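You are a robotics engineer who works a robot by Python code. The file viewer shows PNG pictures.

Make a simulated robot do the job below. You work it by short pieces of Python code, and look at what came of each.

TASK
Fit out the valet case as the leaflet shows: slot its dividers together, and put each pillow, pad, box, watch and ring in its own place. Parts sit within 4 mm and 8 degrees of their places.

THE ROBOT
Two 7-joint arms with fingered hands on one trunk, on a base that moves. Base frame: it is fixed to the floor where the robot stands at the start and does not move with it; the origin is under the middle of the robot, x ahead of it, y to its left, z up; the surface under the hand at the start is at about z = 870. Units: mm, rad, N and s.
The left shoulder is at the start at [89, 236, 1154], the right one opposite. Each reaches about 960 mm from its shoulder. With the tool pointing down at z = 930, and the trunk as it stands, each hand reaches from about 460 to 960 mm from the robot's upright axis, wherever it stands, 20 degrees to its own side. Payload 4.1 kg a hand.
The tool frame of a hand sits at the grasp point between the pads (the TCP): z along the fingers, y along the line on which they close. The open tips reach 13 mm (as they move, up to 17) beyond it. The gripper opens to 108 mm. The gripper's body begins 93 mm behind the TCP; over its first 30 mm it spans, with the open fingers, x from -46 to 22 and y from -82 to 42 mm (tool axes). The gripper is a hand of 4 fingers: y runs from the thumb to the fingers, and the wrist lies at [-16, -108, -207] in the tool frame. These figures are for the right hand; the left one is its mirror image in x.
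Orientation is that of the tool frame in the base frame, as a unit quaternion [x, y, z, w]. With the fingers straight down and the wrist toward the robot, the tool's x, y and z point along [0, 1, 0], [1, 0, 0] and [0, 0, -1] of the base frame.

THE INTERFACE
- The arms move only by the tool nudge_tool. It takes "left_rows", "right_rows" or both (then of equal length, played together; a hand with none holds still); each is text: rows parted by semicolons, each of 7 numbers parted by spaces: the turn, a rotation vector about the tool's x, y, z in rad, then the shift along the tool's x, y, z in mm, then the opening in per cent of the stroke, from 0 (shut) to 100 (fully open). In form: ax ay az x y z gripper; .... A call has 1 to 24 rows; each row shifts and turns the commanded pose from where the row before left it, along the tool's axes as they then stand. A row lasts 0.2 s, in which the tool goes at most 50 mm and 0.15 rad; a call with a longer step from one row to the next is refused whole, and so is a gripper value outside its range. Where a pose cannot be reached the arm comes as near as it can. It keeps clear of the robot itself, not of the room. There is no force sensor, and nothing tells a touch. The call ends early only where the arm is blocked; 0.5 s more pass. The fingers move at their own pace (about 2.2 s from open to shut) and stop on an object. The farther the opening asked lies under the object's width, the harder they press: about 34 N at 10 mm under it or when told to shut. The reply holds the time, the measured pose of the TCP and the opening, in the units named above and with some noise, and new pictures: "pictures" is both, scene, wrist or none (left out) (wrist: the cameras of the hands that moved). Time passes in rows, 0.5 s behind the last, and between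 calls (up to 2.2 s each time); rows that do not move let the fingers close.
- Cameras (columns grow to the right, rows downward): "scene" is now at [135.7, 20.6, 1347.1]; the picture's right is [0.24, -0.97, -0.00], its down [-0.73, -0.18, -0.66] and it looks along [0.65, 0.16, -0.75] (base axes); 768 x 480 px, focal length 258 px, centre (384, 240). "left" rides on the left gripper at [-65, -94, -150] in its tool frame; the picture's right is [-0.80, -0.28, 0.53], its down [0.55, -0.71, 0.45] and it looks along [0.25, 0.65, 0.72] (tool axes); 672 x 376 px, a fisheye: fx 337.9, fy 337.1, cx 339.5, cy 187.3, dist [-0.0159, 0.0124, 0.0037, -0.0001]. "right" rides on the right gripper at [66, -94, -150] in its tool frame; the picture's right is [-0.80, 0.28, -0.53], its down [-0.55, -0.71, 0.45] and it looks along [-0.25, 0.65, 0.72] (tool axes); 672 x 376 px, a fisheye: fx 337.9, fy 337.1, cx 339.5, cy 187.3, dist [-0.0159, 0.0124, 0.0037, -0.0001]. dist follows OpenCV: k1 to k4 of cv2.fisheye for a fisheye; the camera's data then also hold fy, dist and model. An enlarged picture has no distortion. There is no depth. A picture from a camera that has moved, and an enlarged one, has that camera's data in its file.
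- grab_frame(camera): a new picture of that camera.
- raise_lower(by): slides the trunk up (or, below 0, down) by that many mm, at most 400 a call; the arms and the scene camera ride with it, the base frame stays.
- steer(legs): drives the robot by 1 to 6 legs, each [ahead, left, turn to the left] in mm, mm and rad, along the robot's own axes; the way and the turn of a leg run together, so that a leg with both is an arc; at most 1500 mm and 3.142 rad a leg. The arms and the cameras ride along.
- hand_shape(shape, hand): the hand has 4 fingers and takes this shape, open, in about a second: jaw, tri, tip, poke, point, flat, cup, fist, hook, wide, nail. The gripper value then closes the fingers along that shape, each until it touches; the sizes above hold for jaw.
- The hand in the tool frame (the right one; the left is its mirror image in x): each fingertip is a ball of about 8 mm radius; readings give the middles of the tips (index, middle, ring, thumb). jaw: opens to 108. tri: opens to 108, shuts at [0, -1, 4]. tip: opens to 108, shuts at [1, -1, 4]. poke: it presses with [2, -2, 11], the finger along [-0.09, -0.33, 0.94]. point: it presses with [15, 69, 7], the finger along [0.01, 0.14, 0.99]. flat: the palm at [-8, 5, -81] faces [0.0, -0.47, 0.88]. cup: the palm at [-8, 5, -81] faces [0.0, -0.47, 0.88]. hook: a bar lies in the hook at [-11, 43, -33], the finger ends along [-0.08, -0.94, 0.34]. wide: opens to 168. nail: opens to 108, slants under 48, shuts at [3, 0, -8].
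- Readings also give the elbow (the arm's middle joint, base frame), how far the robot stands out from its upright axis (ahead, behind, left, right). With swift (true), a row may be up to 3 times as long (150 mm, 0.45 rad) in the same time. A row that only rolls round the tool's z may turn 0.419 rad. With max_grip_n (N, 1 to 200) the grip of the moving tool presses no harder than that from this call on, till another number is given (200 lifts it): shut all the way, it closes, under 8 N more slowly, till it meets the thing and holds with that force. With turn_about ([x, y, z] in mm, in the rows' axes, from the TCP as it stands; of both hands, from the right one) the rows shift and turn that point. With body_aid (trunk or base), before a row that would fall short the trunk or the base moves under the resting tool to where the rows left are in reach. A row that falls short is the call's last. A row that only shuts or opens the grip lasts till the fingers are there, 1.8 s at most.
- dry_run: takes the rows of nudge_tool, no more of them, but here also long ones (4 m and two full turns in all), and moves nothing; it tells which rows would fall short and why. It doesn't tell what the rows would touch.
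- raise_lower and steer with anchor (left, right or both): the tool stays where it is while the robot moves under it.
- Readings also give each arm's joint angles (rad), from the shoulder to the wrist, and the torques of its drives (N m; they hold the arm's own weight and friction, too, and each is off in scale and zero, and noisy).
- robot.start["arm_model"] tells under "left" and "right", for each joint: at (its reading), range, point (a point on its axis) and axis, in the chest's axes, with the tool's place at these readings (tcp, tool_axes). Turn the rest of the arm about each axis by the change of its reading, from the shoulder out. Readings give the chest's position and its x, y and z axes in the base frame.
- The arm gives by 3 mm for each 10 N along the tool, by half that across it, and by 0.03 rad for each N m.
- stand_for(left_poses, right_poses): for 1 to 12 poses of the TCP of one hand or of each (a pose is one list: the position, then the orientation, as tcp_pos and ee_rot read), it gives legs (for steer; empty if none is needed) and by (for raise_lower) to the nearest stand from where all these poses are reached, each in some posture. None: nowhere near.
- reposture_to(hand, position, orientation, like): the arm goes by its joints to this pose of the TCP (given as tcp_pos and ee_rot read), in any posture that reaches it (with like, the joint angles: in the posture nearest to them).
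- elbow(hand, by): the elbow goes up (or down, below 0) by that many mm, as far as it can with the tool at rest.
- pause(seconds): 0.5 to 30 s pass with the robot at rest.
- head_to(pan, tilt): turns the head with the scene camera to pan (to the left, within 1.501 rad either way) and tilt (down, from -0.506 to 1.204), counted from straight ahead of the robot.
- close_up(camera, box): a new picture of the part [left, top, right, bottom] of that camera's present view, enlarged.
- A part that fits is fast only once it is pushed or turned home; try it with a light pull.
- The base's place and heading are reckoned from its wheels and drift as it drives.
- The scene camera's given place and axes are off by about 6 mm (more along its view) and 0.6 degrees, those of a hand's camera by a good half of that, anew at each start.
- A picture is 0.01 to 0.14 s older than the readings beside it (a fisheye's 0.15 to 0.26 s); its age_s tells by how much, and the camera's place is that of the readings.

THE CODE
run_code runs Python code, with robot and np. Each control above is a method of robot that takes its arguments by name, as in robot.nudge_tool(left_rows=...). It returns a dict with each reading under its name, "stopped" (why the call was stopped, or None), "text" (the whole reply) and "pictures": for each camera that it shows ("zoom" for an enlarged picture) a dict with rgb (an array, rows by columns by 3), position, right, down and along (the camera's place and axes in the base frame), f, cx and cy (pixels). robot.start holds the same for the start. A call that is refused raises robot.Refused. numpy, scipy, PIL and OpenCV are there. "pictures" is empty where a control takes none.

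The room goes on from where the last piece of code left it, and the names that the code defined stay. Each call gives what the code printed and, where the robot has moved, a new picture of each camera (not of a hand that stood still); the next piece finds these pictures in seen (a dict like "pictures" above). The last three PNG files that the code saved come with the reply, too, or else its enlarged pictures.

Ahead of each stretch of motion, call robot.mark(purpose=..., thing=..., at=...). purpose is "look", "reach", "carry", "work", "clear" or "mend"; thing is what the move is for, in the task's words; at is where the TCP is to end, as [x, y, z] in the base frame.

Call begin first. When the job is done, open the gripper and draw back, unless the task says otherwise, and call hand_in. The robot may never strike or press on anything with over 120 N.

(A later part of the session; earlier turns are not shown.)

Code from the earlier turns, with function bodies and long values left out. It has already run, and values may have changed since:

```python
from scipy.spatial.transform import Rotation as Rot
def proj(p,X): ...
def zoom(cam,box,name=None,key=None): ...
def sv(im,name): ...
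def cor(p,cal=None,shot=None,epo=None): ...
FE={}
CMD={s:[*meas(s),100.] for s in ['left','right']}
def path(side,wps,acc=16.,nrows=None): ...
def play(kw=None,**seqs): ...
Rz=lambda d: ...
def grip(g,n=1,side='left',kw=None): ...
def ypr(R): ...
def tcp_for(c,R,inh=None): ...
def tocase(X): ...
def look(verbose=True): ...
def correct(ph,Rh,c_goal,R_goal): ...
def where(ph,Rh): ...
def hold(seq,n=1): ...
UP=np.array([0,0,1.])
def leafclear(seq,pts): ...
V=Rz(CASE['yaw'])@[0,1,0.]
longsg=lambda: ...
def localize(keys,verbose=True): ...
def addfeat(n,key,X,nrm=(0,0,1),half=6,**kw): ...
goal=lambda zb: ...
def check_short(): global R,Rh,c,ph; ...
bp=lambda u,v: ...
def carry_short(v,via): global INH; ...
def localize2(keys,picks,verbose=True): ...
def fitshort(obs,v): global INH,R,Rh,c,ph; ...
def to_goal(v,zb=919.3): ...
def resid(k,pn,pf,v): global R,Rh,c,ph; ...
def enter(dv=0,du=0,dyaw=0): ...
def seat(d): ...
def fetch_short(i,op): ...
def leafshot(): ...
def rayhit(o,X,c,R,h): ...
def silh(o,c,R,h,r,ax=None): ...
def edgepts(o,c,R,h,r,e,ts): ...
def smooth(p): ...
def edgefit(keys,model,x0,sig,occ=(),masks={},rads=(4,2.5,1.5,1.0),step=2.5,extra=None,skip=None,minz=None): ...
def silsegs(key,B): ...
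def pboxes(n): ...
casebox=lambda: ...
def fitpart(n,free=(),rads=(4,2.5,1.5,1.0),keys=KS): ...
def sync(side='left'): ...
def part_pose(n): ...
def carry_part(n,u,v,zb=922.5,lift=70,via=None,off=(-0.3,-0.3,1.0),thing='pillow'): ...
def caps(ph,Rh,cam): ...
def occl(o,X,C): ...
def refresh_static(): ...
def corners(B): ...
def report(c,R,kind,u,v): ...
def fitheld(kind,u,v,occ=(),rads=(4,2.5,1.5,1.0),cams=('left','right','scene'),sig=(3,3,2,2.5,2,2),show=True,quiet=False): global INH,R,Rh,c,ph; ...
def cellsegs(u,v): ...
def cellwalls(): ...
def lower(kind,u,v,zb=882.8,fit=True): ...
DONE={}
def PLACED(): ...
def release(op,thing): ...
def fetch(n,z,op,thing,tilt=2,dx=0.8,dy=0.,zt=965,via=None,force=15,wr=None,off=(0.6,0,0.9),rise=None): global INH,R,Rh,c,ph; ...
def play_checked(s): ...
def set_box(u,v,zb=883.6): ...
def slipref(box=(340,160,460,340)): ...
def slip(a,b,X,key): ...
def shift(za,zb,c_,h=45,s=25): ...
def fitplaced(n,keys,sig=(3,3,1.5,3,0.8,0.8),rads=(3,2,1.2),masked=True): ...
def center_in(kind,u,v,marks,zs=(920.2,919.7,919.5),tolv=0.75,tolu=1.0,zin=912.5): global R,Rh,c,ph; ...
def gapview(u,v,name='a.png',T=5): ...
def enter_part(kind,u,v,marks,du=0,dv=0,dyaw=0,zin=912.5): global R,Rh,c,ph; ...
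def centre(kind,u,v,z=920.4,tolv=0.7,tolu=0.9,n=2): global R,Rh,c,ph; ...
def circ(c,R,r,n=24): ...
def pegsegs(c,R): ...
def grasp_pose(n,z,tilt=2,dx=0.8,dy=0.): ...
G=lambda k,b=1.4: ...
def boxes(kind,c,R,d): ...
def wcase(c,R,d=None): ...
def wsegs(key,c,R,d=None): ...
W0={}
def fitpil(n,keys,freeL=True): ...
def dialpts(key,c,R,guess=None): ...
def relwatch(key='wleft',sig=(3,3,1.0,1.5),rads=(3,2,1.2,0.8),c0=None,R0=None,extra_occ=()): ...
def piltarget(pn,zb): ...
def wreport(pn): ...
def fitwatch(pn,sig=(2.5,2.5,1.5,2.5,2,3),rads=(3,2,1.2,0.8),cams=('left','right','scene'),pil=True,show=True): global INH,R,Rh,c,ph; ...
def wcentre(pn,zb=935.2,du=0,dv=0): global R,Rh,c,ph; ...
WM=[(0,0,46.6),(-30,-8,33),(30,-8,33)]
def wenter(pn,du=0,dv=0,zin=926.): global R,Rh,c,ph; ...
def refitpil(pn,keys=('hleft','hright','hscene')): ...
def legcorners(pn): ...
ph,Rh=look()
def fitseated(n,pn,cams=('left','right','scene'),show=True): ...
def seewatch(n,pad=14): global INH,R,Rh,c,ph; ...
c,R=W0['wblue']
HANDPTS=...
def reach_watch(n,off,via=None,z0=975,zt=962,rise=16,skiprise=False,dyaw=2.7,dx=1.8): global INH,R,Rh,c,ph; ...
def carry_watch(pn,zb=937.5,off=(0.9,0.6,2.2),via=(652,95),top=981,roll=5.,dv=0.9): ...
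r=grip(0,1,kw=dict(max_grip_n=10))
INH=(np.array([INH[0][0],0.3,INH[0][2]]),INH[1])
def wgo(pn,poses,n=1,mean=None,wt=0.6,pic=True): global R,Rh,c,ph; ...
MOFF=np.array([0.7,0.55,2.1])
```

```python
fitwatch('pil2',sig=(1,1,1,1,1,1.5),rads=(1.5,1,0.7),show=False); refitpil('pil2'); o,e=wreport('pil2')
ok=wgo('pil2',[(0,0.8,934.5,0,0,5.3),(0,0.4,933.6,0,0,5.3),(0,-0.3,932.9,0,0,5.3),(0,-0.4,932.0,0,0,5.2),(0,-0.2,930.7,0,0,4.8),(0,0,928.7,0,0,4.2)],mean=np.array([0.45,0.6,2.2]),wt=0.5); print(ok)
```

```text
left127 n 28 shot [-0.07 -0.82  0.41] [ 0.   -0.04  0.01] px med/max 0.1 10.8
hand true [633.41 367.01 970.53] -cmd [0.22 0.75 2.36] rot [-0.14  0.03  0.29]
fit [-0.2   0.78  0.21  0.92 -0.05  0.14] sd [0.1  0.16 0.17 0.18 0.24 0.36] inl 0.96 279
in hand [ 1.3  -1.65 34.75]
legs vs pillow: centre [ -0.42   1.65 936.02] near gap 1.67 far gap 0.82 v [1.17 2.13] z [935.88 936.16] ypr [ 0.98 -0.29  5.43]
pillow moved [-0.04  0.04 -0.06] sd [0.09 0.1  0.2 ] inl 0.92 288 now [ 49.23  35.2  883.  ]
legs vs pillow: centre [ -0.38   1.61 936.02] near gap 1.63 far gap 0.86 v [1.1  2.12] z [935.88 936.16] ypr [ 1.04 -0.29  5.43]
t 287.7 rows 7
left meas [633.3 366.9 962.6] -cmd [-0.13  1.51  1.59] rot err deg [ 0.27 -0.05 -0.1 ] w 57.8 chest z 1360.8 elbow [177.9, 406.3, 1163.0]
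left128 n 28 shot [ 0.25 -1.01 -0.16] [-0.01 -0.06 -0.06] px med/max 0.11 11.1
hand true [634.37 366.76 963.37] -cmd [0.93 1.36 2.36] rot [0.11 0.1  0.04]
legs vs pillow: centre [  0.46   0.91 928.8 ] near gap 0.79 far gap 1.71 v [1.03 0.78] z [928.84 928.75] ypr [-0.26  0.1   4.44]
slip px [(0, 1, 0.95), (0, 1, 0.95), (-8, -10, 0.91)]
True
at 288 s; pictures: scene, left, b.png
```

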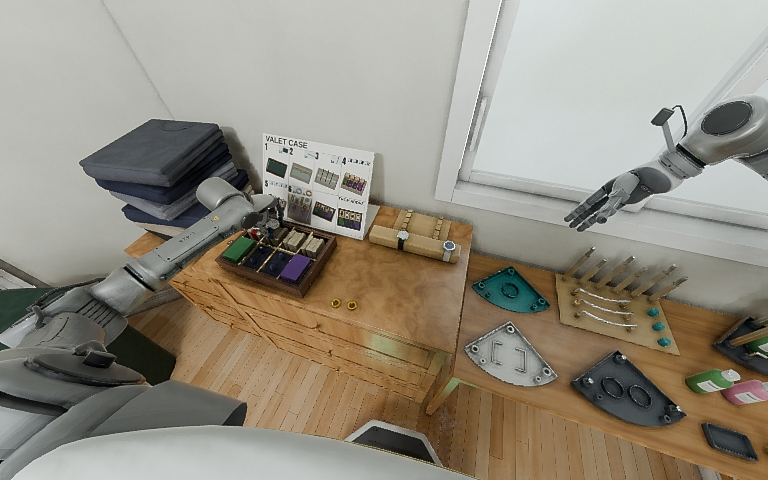

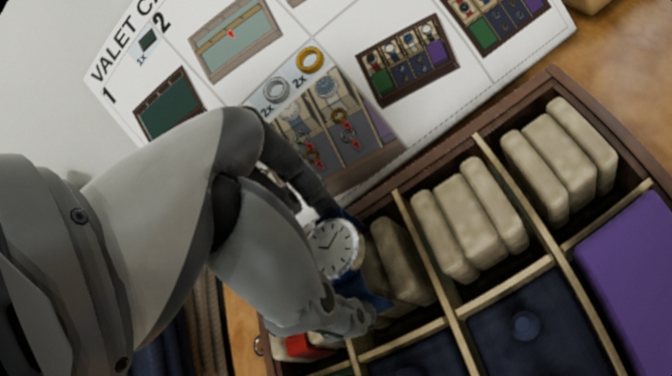

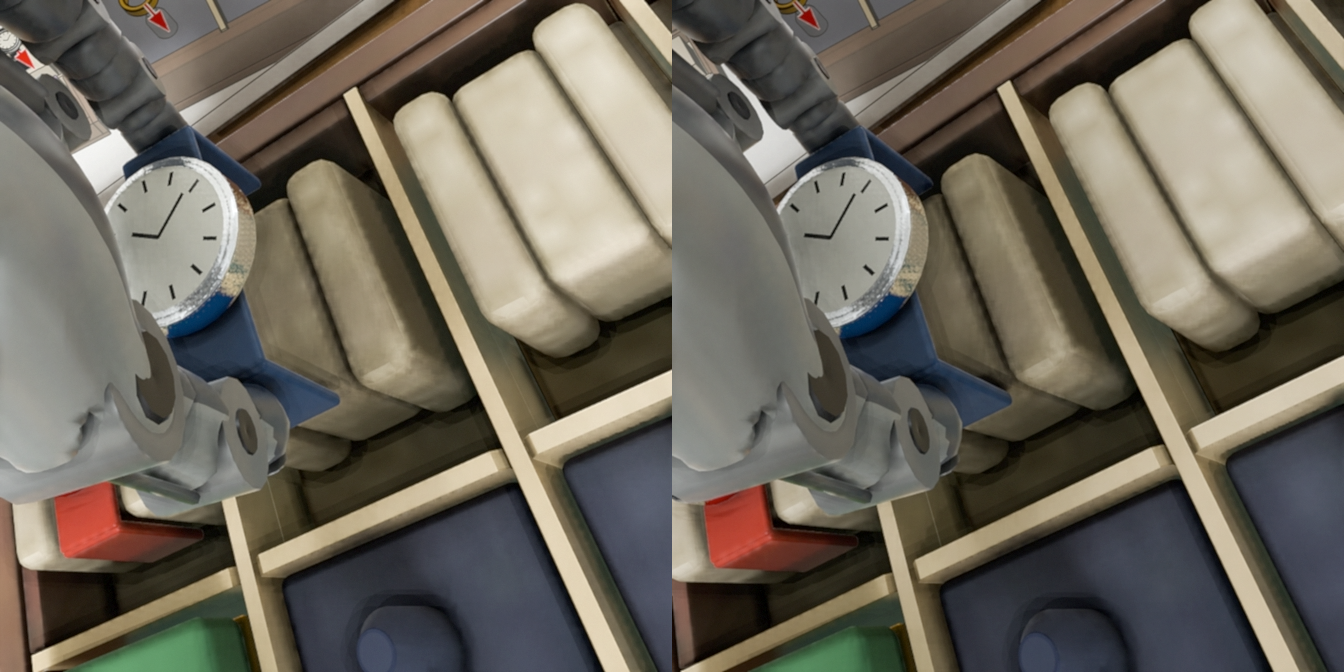

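```python
def wseat(pn):
    z0=c[2]; r0=ypr(DONE[pn][2].T@R)[2]
    return wgo(pn,[(0,0,z,0,0,r0*f) for z,f in((z0-2.5,0.7),(z0-7.5,0.35),(z0-14,0.08),(907,0),(901.5,0),(898.3,0),(896.9,0))],mean=MOFF,wt=0.5)
ok=wseat('pil2'); print(ok)
```

```text
t 289.8 rows 8
left meas [633.9 368.7 931.1] -cmd [0.63 1.07 1.67] rot err deg [0.   0.15 0.03] w 57.4 chest z 1360.8 elbow [178.0, 397.1, 1155.0]
left129 n 24 shot [-0.65 -0.12  1.18] [0.07 0.1  0.01] px med/max 0.14 13.3
hand true [634.19 368.03 932.17] -cmd [0.92 0.4  2.73] rot [0.05 0.21 0.19]
legs vs pillow: centre [  0.12  -0.59 897.41] near gap 1.13 far gap 1.37 v [-0.67 -0.51] z [897.45 897.36] ypr [ 0.16  0.1  -0.07]
slip px [(1, -3, 0.96), (25, -25, 0.85), (-5, 5, 0.58)]
True
at 290 s; pictures: scene, left, b.png
```

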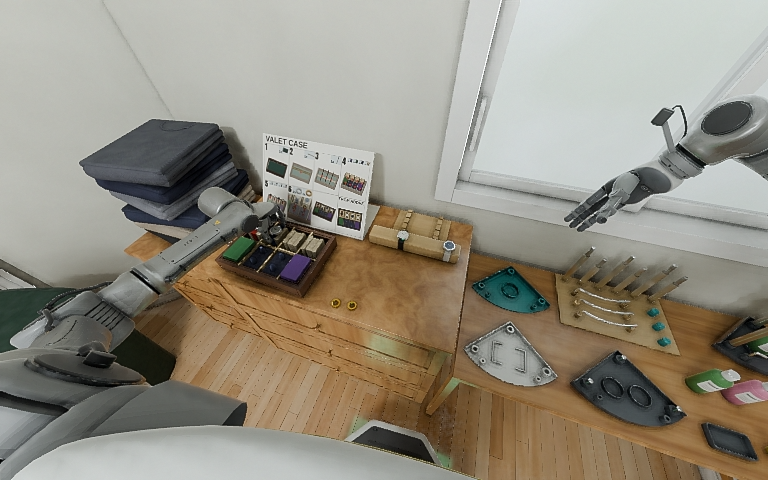

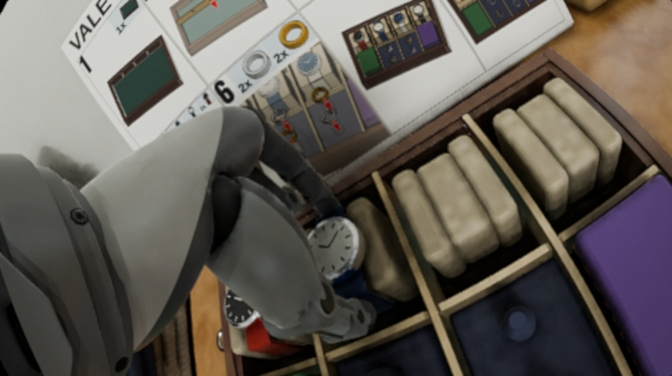

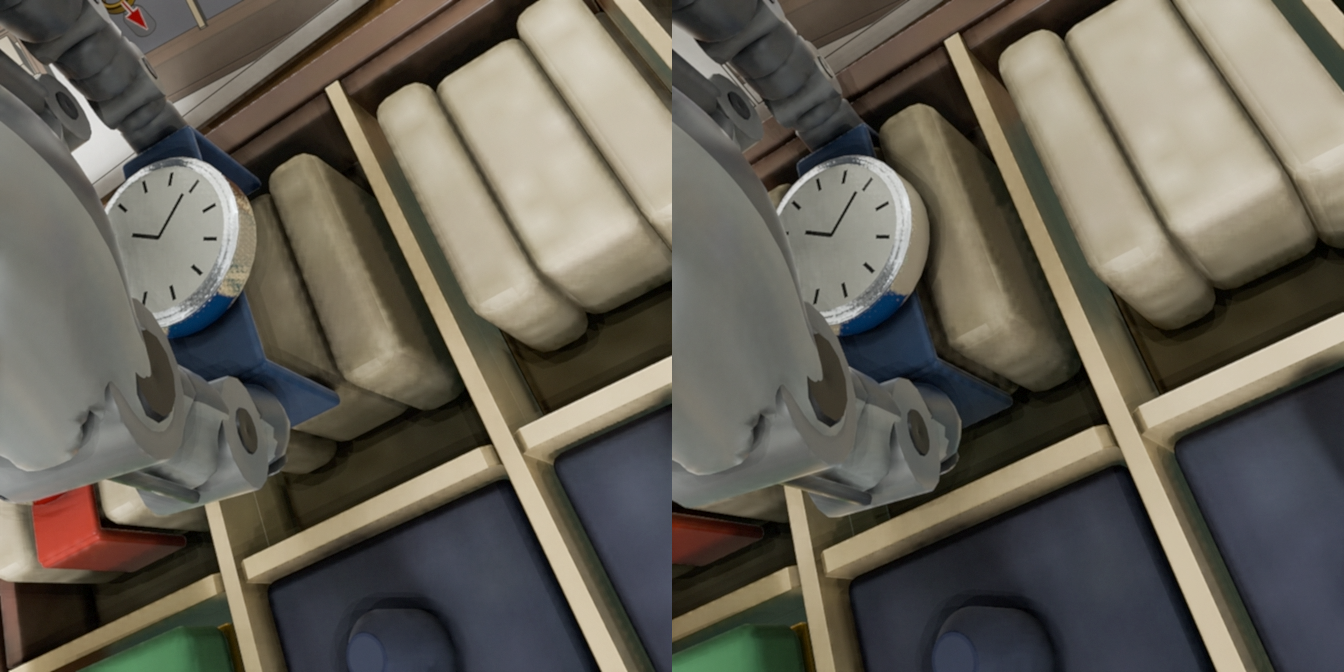

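```python
DONE['wblue']=('watch',np.r_[c[:2],896.8],DONE['pil2'][2])
r=release(68,'watch'); print(r['left_fingertips'])
reach_watch('wwhite',(0.6,-0.6,1.9),via=(645,60),z0=970,zt=960)
```

```text
t 291.3 rows 1
left meas [633.9 368.7 931.1] -cmd [0.63 1.07 1.67] rot err deg [0.   0.15 0.03] w 68.7 chest z 1360.8 elbow [178.0, 397.1, 1155.0]
[[-1.3, 40.4, 3.7], [10.0, -4.1, -52.9], [27.0, -7.2, -61.7], [4.1, -41.8, 2.8]]
20 leaflet 52
t 296.3 rows 21
left meas [ 714.7 -204.1  909.8] -cmd [-1.11  0.94 -0.41] rot err deg [0.34 0.18 0.09] w 72.5 chest z 1360.3 elbow [365.5, 61.7, 1097.4]
[[0.5, 43.2, 4.8], [11.0, -4.2, -51.0], [27.3, -8.0, -59.6], [5.0, -44.5, 2.8]]
left131 n 0 shot [0. 0. 0.] [0. 0. 0.] px med/max None None
hand true [ 715.69 -203.86  911.17] -cmd [-0.12  1.18  0.96] rot [0.23 0.29 0.1 ]
rel fit [-1.07  0.91  0.01  2.02] [0.44 0.35 0.86 0.35] 0.96 54
watch in tool [ 0.79 -1.03 33.65] [ 0.78 -0.7   0.22]
tips in watch frame [[ 43.87   0.19  29.39]
 [-43.9    3.49  30.33]]
at 296 s; pictures: scene, left, a.png
```

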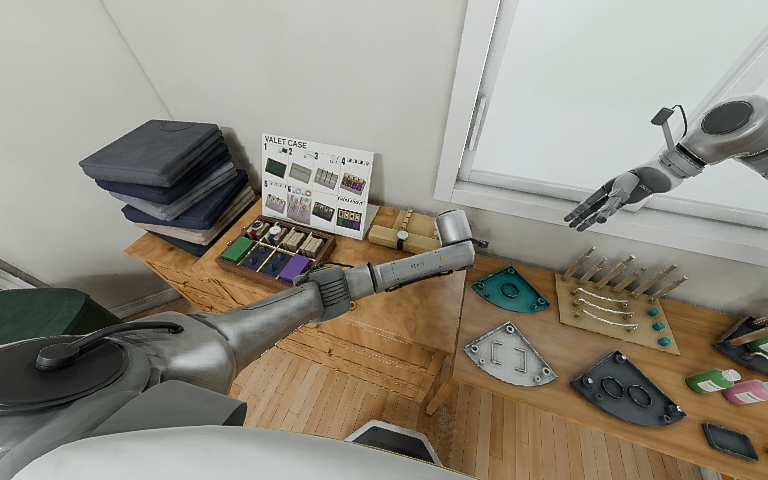

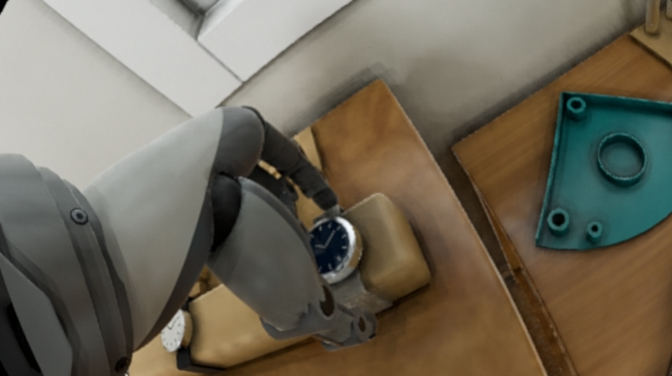

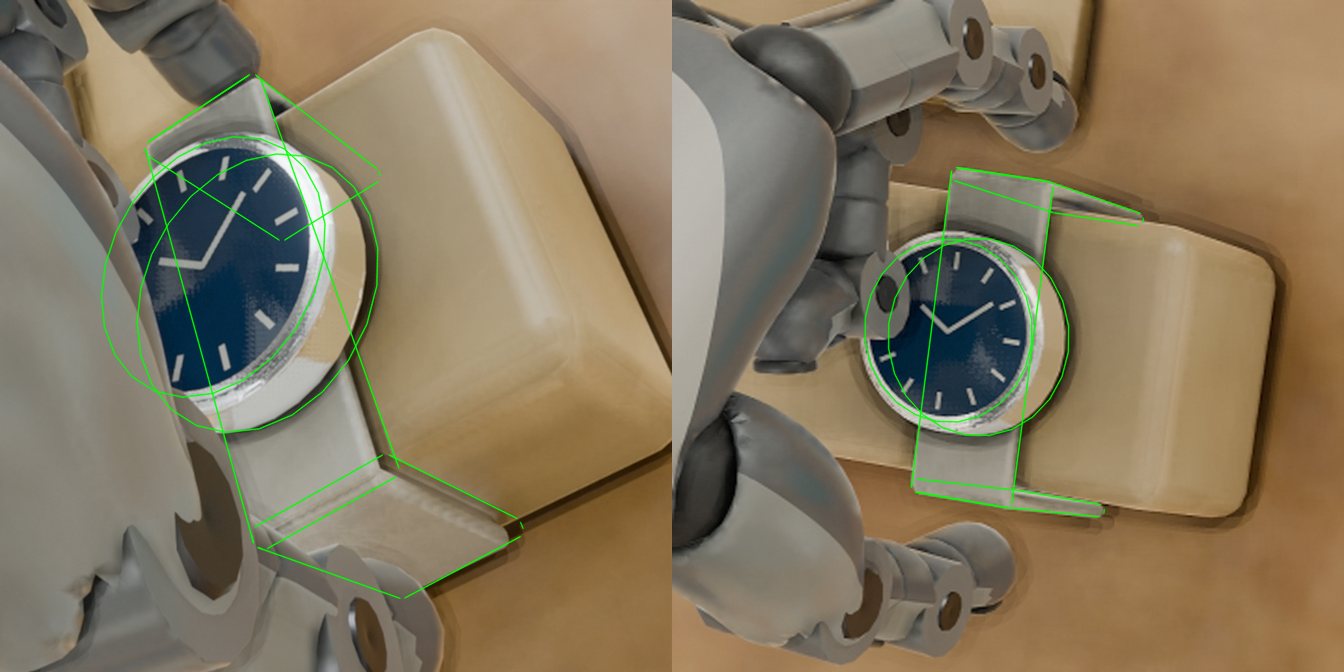

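```python
r=grip(0,1,kw=dict(max_grip_n=10)); print(r['left_fingertips']); assert 52<r['left_grip_width']<63
FE['wwhite']['gone']=True
INH=(np.array([1.3,-1.5,34.5]),Rh.T@W0['wwhite'][1])
play_checked(carry_watch('pil1',zb=936.6,via=(650,70),off=(0.5,0.9,2.2),dv=1.0))
fitwatch('pil1'); refitpil('pil1'); fitwatch('pil1',sig=(1,1,1,1,1,1.5),rads=(1.5,1,0.7)); wreport('pil1'); legcorners('pil1')
```

```text
t 297.8 rows 1
left meas [ 714.6 -204.4  910.2] -cmd [-1.21  0.64 -0.01] rot err deg [0.34 0.18 0.09] w 58.9 chest z 1360.3 elbow [365.5, 61.7, 1097.4]
[[0.0, 34.8, 4.9], [10.1, -4.1, -57.0], [27.3, -8.4, -65.3], [3.6, -36.8, 2.9]]
20 leaflet 57
t 303.3 rows 21
left meas [624.7 295.3 970.2] -cmd [0.76 0.79 1.54] rot err deg [ 0.28  0.26 -0.03] w 58.2 chest z 1359.0 elbow [185.6, 408.5, 1173.2]
[[0.4, 35.6, 5.3], [10.5, -3.1, -64.0], [26.9, -4.3, -70.9], [3.6, -36.8, 2.9]]
left133 n 23 shot [ 0.7  -0.33 -0.84] [-0.03 -0.06  0.03] px med/max 0.06 1.1
hand true [625.26 294.72 971.01] -cmd [1.33 0.21 2.35] rot [0.22 0.23 0.11]
fit [ 0.88 -1.04  0.25 -0.25 -0.02  0.29] sd [0.1  0.15 0.16 0.16 0.24 0.35] inl 0.97 279
in hand [ 0.36 -0.54 34.17]
legs vs pillow: centre [  1.74  -0.38 937.02] near gap -0.49 far gap 2.99 v [-0.31 -0.45] z [937.16 936.89] ypr [-0.14  0.28  5.48]
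pillow moved [-0.14  0.07 -0.29] sd [0.09 0.1  0.2 ] inl 0.98 285 now [ 48.69 -36.26 883.  ]
left133 n 27 shot [ 0.6  -0.12 -0.87] [-0.06 -0.08  0.02] px med/max 0.12 99.2
hand true [625.21 294.83 971.01] -cmd [1.27 0.32 2.35] rot [0.21 0.23 0.08]
fit [ 0.06 -0.02 -0.03  0.   -0.02  0.02] sd [0.1  0.15 0.16 0.16 0.24 0.35] inl 0.98 274
in hand [ 0.34 -0.48 34.2 ]
legs vs pillow: centre [  1.88  -0.36 936.99] near gap -0.63 far gap 3.12 v [-0.42 -0.3 ] z [937.11 936.86] ypr [0.12 0.25 5.49]
legs vs pillow: centre [  1.88  -0.36 936.99] near gap -0.63 far gap 3.12 v [-0.42 -0.3 ] z [937.11 936.86] ypr [0.12 0.25 5.49]
near [[-26.44, 9.54, 938.07], [-26.41, -10.37, 936.15]] (left, right inner corners)
far [[30.16, 9.66, 937.82], [30.19, -10.25, 935.91]] (left, right inner corners)
at 303 s; pictures: scene, left, a.png, b.png
```

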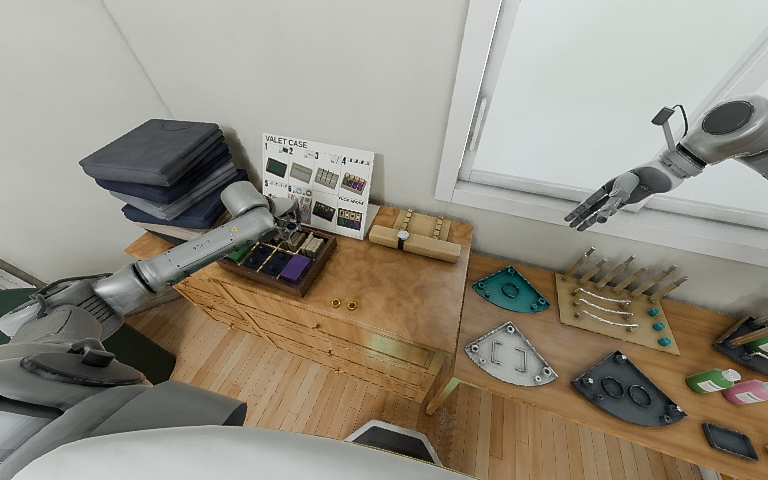

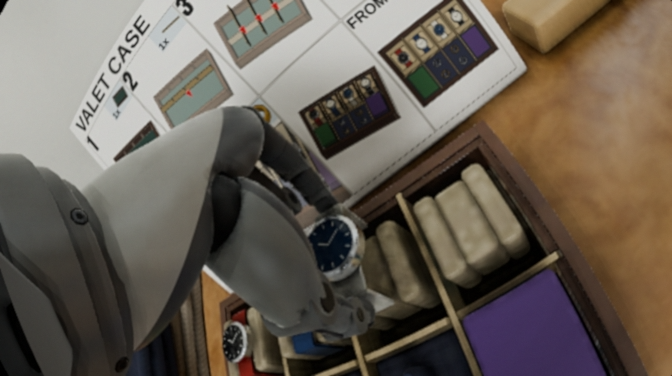

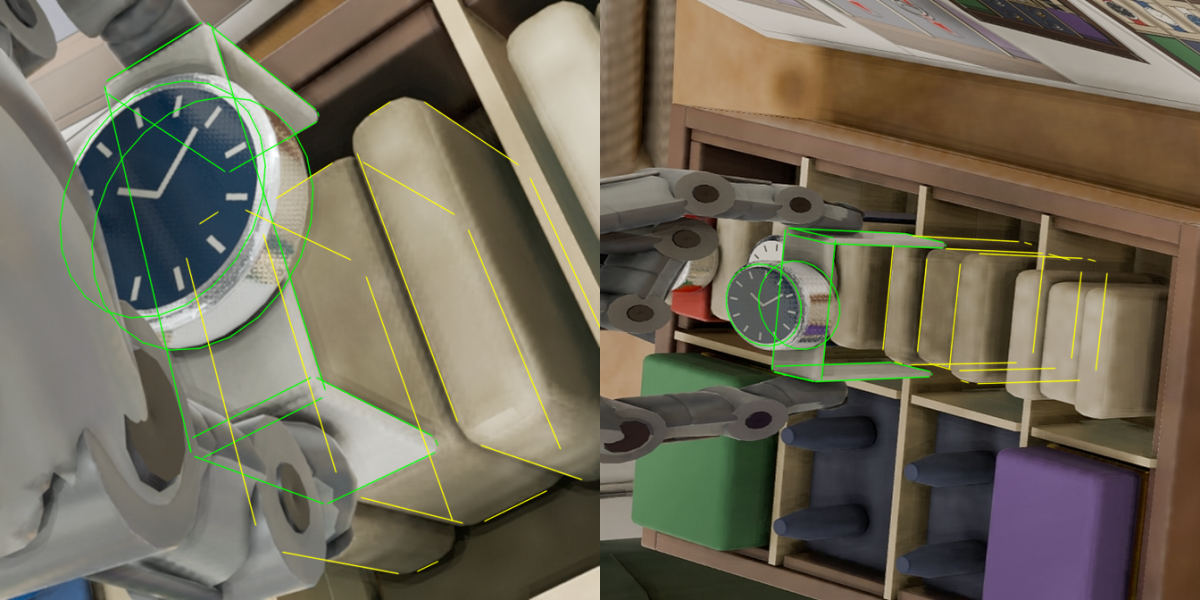

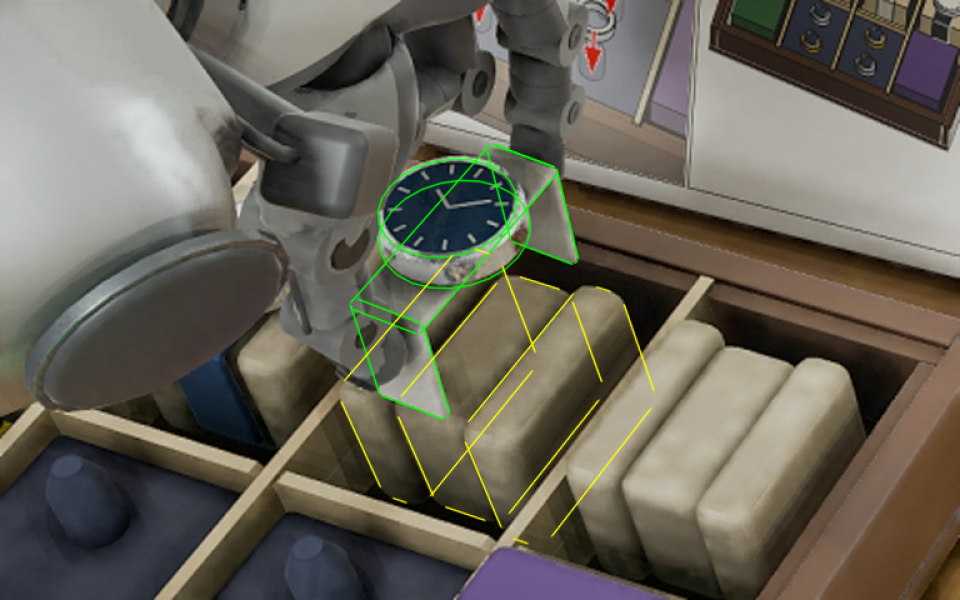

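```python
def winsert(pn):
    wgo(pn,[(tocase(c)[0]/2-tocase(DONE[pn][1])[0]/2,0.4,(c[2]+935.6)/2,0,0,5.3),(0,1.0,935.6,0,0,5.3)],mean=MOFF,pic=False,wt=0.5)
    fitwatch(pn,sig=(1,1,1,1,1,1.5),rads=(1.5,1,0.7),show=False); refitpil(pn); o,e=wreport(pn)
    assert abs(o[0])<1.6 and abs(o[1]-0.8)<1.6 and o[2]>934.4
    return wgo(pn,[(0,0.8,934.5,0,0,5.3),(0,0.4,933.6,0,0,5.3),(0,-0.3,932.9,0,0,5.3),(0,-0.4,932.0,0,0,5.2),(0,-0.2,930.7,0,0,4.8),(0,0,928.7,0,0,4.2)],mean=MOFF,wt=0.5)
ok=winsert('pil1'); print(ok)
if ok: print(wseat('pil1'))
```

```text
t 304.4 rows 3
left meas [623.  297.1 968.9] -cmd [0.59 0.97 1.49] rot err deg [-0.    0.34  0.17] w 58.3 chest z 1359.0 elbow [182.4, 411.0, 1175.0]
left134 n 24 shot [ 0.24 -0.84  0.4 ] [-0.03  0.02  0.1 ] px med/max 0.06 8.8
hand true [623.6  296.31 969.59] -cmd [1.19 0.18 2.18] rot [-0.03  0.45  0.25]
legs vs pillow: centre [  0.12   0.61 935.54] near gap 1.13 far gap 1.37 v [0.52 0.7 ] z [935.63 935.44] ypr [0.17 0.19 5.02]
slip px [(-1, -1, 0.99), (-1, -1, 0.98), (-1, -1, 0.87)]
left134 n 24 shot [ 0.14 -0.79  0.38] [-0.04 -0.    0.1 ] px med/max 0.05 10.2
hand true [623.58 296.36 969.62] -cmd [1.17 0.23 2.21] rot [-0.04  0.46  0.24]
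fit [-0.23 -0.02  0.23  0.12  0.28 -0.01] sd [0.09 0.15 0.16 0.16 0.23 0.34] inl 1.00 271
in hand [ 0.33 -0.71 33.97]
legs vs pillow: centre [ -0.14   0.6  935.8 ] near gap 1.39 far gap 1.11 v [0.46 0.73] z [936.04 935.57] ypr [0.28 0.47 4.97]
pillow moved [0.03 0.05 0.01] sd [0.09 0.1  0.19] inl 0.97 286 now [ 48.71 -36.21 883.  ]
legs vs pillow: centre [ -0.16   0.55 935.8 ] near gap 1.41 far gap 1.08 v [0.42 0.68] z [936.04 935.57] ypr [0.26 0.47 4.97]
t 306.3 rows 7
left meas [622.4 295.8 961.4] -cmd [-0.1  -0.09  0.99] rot err deg [ 0.06 -0.14  0.06] w 58.1 chest z 1359.0 elbow [177.1, 411.6, 1174.5]
left135 n 22 shot [ 0.63 -0.19 -0.32] [-0.    0.04 -0.  ] px med/max 0.09 8.4
hand true [623.87 296.28 962.49] -cmd [1.37 0.4  2.08] rot [0.17 0.02 0.14]
legs vs pillow: centre [  0.67   0.23 928.64] near gap 0.58 far gap 1.92 v [0.27 0.18] z [928.44 928.84] ypr [-0.09 -0.41  4.47]
slip px [(0, 1, 0.98), (1, 1, 0.98), (0, 0, 0.82)]
True
t 308.4 rows 8
left meas [623.1 298.7 930. ] -cmd [0.36 0.43 1.22] rot err deg [ 0.11  0.01 -0.13] w 58.6 chest z 1359.0 elbow [177.3, 403.0, 1160.5]
left136 n 23 shot [-0.52 -0.5   0.56] [-0.03 -0.09 -0.03] px med/max 0.1 4.6
hand true [624.13 298.33 931.36] -cmd [1.39 0.06 2.57] rot [ 0.13  0.08 -0.01]
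legs vs pillow: centre [  0.38  -0.39 897.38] near gap 0.87 far gap 1.63 v [-0.32 -0.46] z [897.4  897.36] ypr [-0.14  0.04 -0.05]
slip px [(3, 2, 0.97), (0, 4, 0.92), (-4, 6, 0.55)]
True
at 308 s; pictures: scene, left, b.png
```

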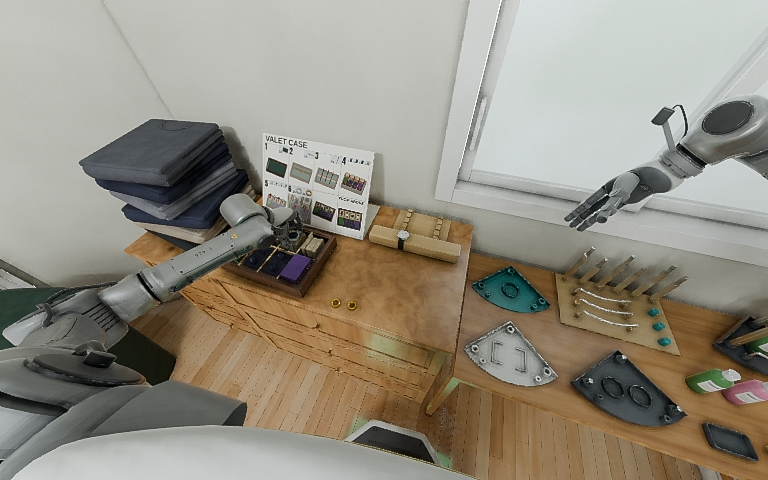

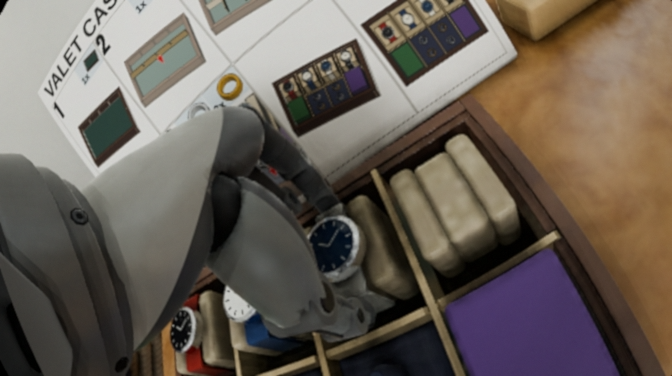

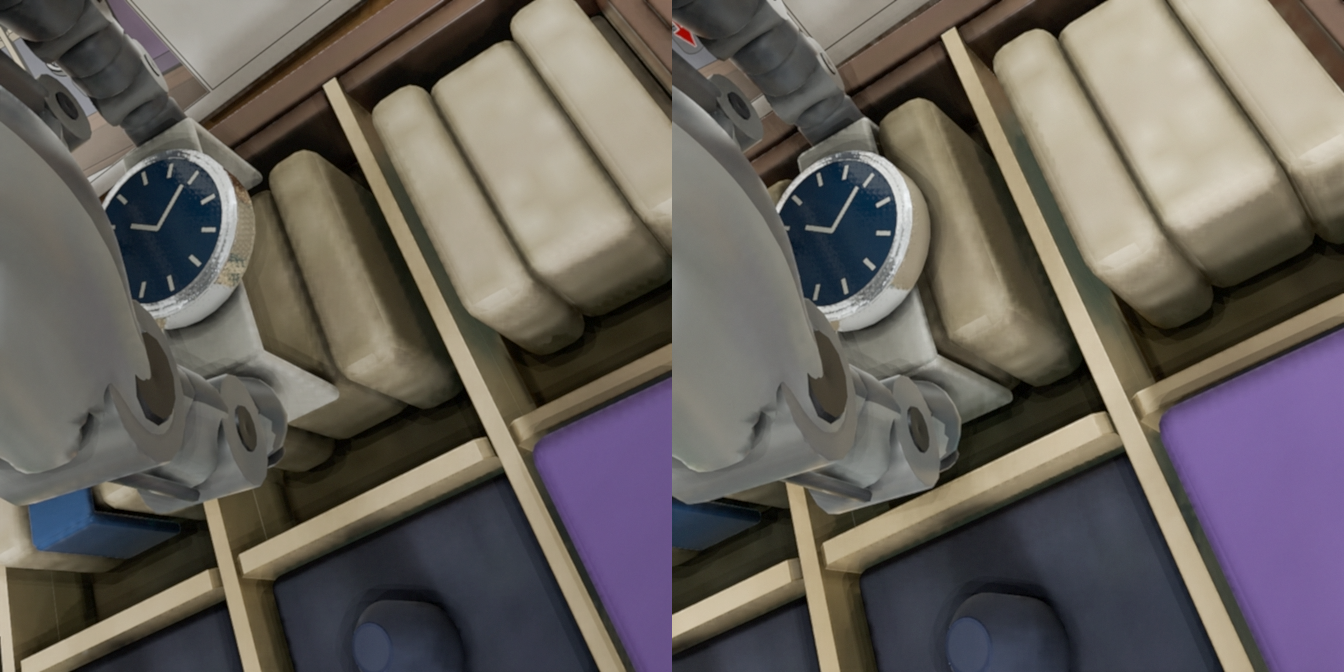

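```python
DONE['wwhite']=('watch',np.r_[c[:2],896.8],DONE['pil1'][2])
r=release(68,'watch'); print(r['left_fingertips'])
reach_watch('wblack',(0.8,0.0,1.7),via=(645,60),z0=970,zt=960)
```

```text
t 309.9 rows 1
left meas [623.1 298.6 930.2] -cmd [0.36 0.33 1.42] rot err deg [ 0.11  0.01 -0.13] w 69.2 chest z 1359.0 elbow [177.3, 403.0, 1160.5]
[[-0.6, 40.7, 3.8], [10.1, -3.9, -54.5], [27.2, -6.9, -62.6], [4.4, -40.3, 2.7]]
16 leaflet 49
t 314.0 rows 17
left meas [728.5 -49.7 911. ] -cmd [-0.56  0.56  0.69] rot err deg [0.11 0.27 0.07] w 73.0 chest z 1360.5 elbow [347.1, 182.4, 1095.5]
[[0.0, 43.4, 4.4], [9.4, -4.6, -50.3], [27.1, -6.6, -60.6], [5.1, -44.1, 2.8]]
left138 n 0 shot [0. 0. 0.] [0. 0. 0.] px med/max None None
hand true [730.17 -49.92 912.23] -cmd [1.11 0.34 1.91] rot [0.09 0.23 0.31]
rel fit [-0.19  0.5  -0.06  0.49] [0.42 0.33 0.88 0.32] 1.0 52
watch in tool [ 1.9  -1.26 34.87] [ 2.51 -0.77  0.08]
tips in watch frame [[ 44.29   0.    31.06]
 [-43.36   1.26  31.5 ]]
at 314 s; pictures: scene, left, a.png
```

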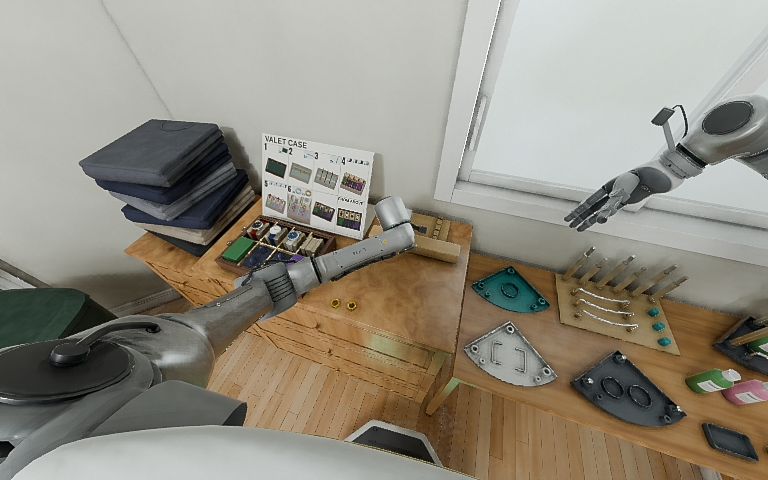

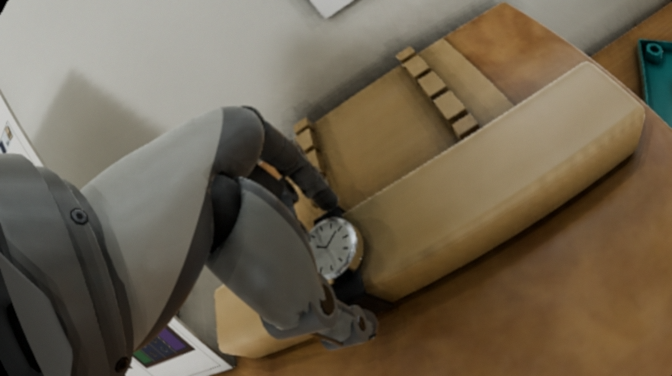

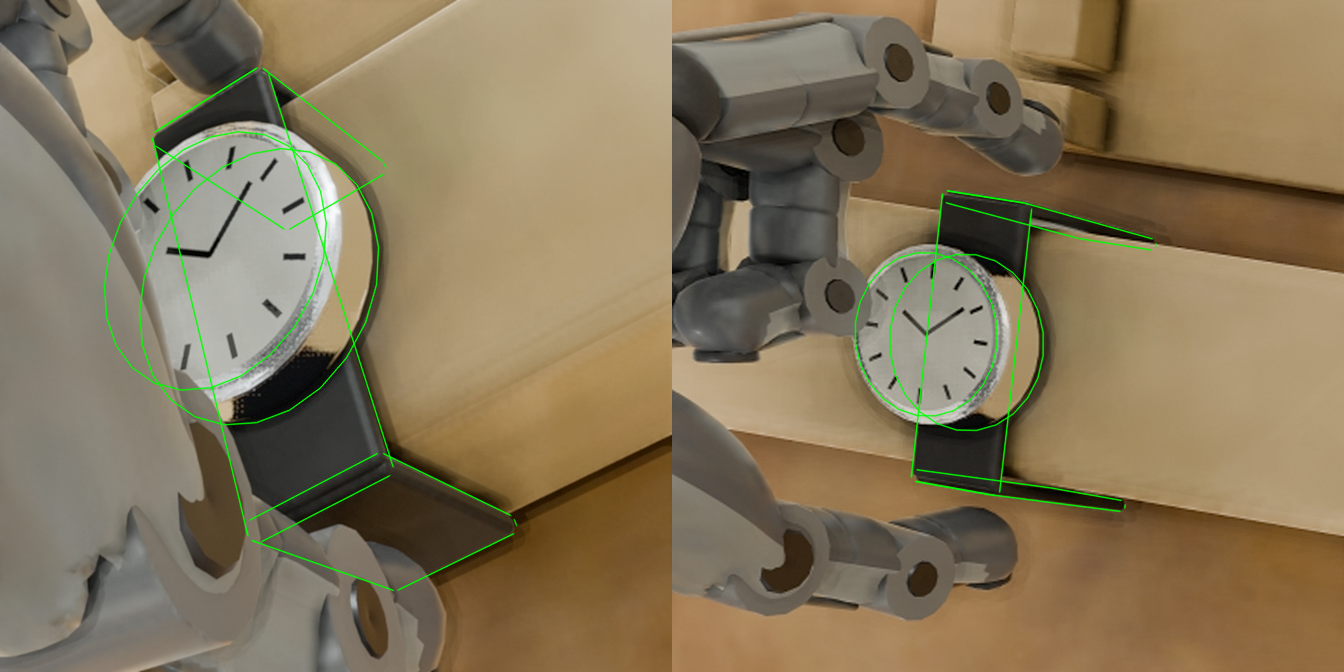

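```python
r=grip(0,1,kw=dict(max_grip_n=10)); print(r['left_fingertips']); assert 52<r['left_grip_width']<63
FE['wblack']['gone']=True
INH=(np.array([0.7,-1.1,34.7]),Rh.T@W0['wblack'][1])
play_checked(carry_watch('pil4',zb=936.4,via=(650,60),off=(1.1,0.3,2.2),dv=1.0))
fitwatch('pil4'); refitpil('pil4'); fitwatch('pil4',sig=(1,1,1,1,1,1.5),rads=(1.5,1,0.7)); wreport('pil4'); legcorners('pil4')
```

```text
t 315.5 rows 1
left meas [728.7 -48.8 910.8] -cmd [-0.36  1.46  0.49] rot err deg [0.11 0.27 0.07] w 58.7 chest z 1360.5 elbow [347.3, 178.4, 1091.7]
[[-0.2, 35.5, 5.2], [10.1, -3.7, -57.6], [27.2, -7.1, -66.9], [4.4, -39.1, 2.8]]
15 leaflet 53
t 320.0 rows 16
left meas [613.5 227.7 970.6] -cmd [0.55 0.95 1.88] rot err deg [0.17 0.24 0.12] w 57.6 chest z 1360.8 elbow [195.2, 386.9, 1147.9]
[[0.0, 34.0, 3.4], [10.4, -2.3, -63.9], [27.1, -4.4, -71.0], [4.4, -39.1, 2.8]]
left140 n 21 shot [ 0.32 -0.51 -0.05] [ 0.    0.   -0.09] px med/max 0.11 4.8
hand true [614.24 226.83 971.19] -cmd [1.29 0.08 2.48] rot [0.05 0.48 0.26]
fit [-0.13  1.41 -0.21  0.03 -0.27 -0.03] sd [0.1  0.16 0.18 0.17 0.26 0.38] inl 1.00 256
in hand [ 2.08 -1.34 35.03]
legs vs pillow: centre [ -0.42   2.18 936.47] near gap 1.67 far gap 0.83 v [2.03 2.32] z [936.58 936.37] ypr [0.29 0.21 4.99]
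pillow moved [-0.06  0.03 -0.25] sd [0.09 0.1  0.2 ] inl 0.92 309 now [  47.15 -106.07  883.  ]
left140 n 21 shot [ 0.25 -0.48 -0.12] [ 0.   -0.01 -0.09] px med/max 0.07 4.6
hand true [614.18 226.86 971.25] -cmd [1.23 0.1  2.54] rot [0.05 0.48 0.25]
fit [ 0.07  0.03 -0.05  0.03  0.01  0.02] sd [0.09 0.16 0.17 0.16 0.25 0.36] inl 1.00 258
in hand [ 2.1  -1.27 35.09]
legs vs pillow: centre [ -0.36   2.2  936.48] near gap 1.61 far gap 0.89 v [1.92 2.48] z [936.59 936.37] ypr [0.57 0.23 5.  ]
legs vs pillow: centre [ -0.36   2.2  936.48] near gap 1.61 far gap 0.89 v [1.92 2.48] z [936.59 936.37] ypr [0.57 0.23 5.  ]
near [[-28.75, 11.88, 937.46], [-28.56, -8.04, 935.72]] (left, right inner corners)
far [[27.85, 12.44, 937.24], [28.03, -7.48, 935.49]] (left, right inner corners)
at 320 s; pictures: scene, left, a.png, b.png
```

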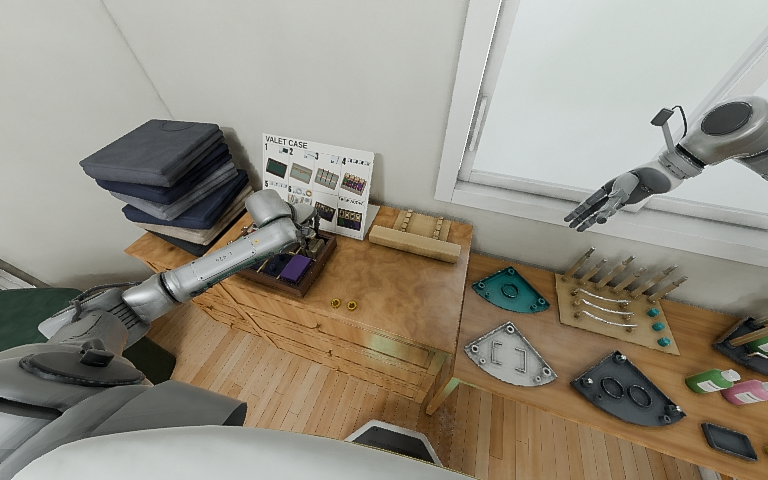

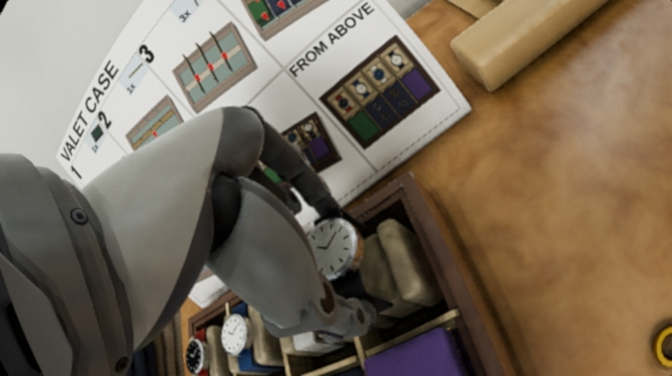

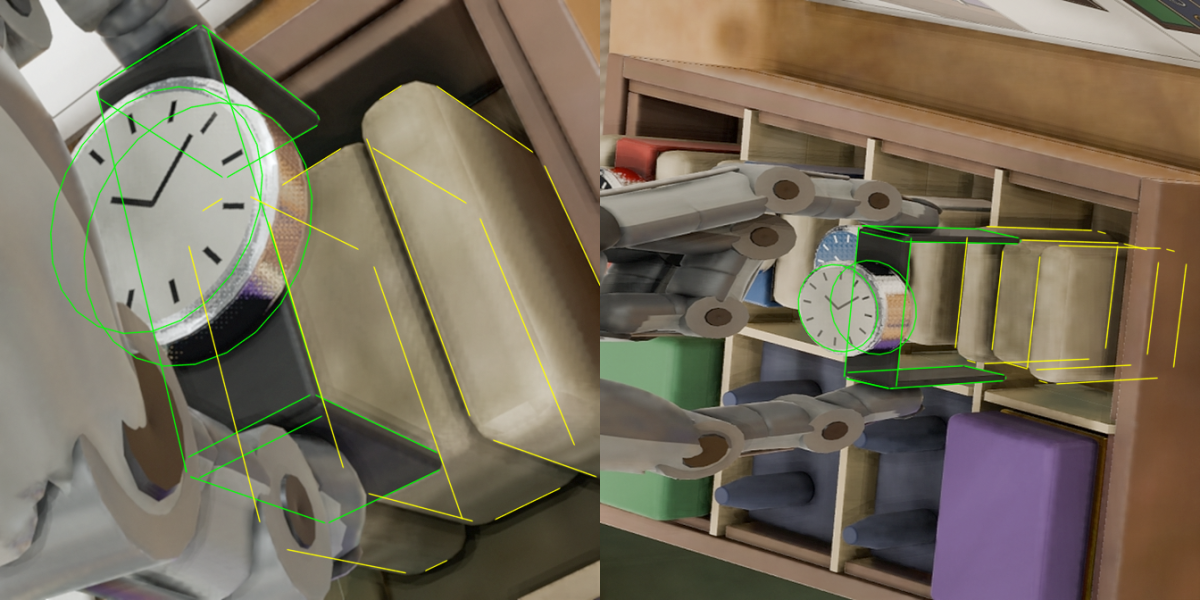

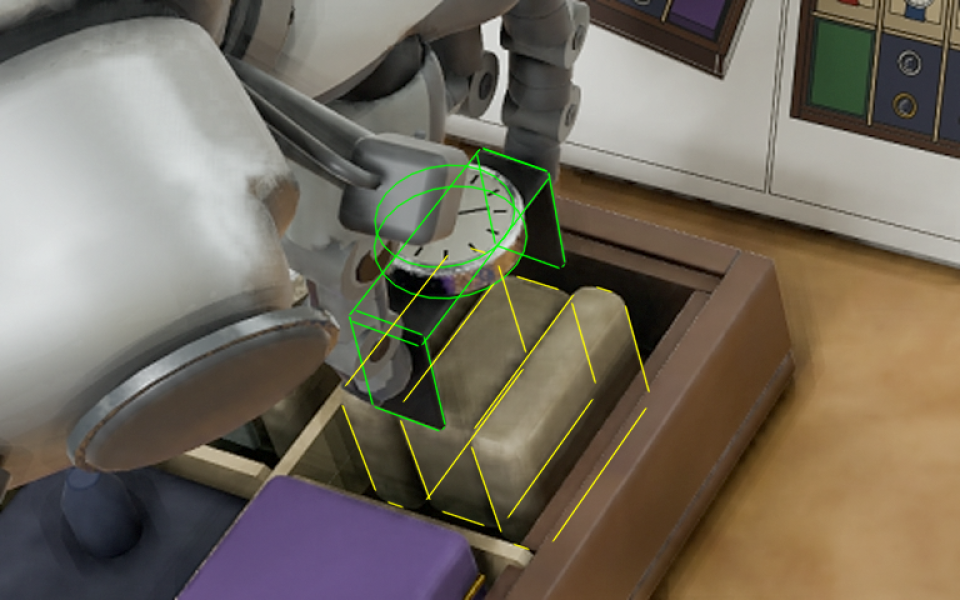

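```python
ok=wgo('pil4',[(-0.1,1.4,935.6,0.2,0.1,5.2),(0,0.8,934.5,0,0,5.3),(0,0.4,933.6,0,0,5.3),(0,-0.3,932.9,0,0,5.3),(0,-0.4,932.0,0,0,5.2),(0,-0.2,930.7,0,0,4.8),(0,0,928.7,0,0,4.2)],mean=np.array([1.2,0.35,2.25]),wt=0.5); print(ok)
MOFF=np.array([1.2,0.3,2.3])
if ok: print(wseat('pil4'))
```

```text
t 322.1 rows 8
left meas [613.6 226.6 962.9] -cmd [0.7  1.7  1.74] rot err deg [ 0.17 -0.07  0.25] w 57.3 chest z 1360.8 elbow [193.2, 386.5, 1145.0]
left141 n 19 shot [ 0.39 -0.49 -0.02] [ 0.02  0.06 -0.03] px med/max 0.09 5.2
hand true [613.83 224.58 963.5 ] -cmd [ 0.92 -0.32  2.34] rot [0.2  0.1  0.34]
legs vs pillow: centre [ -0.01  -0.46 928.66] near gap 1.26 far gap 1.24 v [-0.51 -0.42] z [928.48 928.83] ypr [ 0.09 -0.36  4.4 ]
slip px [(0, 0, 0.98), (-1, 0, 0.93), (-6, -8, 0.87)]
True
t 324.2 rows 8
left meas [613.7 228.4 930.5] -cmd [0.3  0.72 0.82] rot err deg [ 0.39 -0.09 -0.23] w 57.5 chest z 1360.8 elbow [184.5, 384.6, 1133.1]
left142 n 22 shot [ 0.28 -1.17 -0.82] [-0.02  0.05  0.  ] px med/max 0.07 7.3
hand true [615.2  227.87 931.3 ] -cmd [1.8  0.19 1.62] rot [ 0.26 -0.02 -0.08]
legs vs pillow: centre [  0.8    0.36 896.2 ] near gap 0.44 far gap 2.05 v [0.56 0.15] z [896.13 896.27] ypr [-0.41 -0.14  0.08]
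slip px [(0, 0, 0.97), (25, -16, 0.83), (-1, 0, 0.6)]
True
at 324 s; pictures: scene, left, b.png
```

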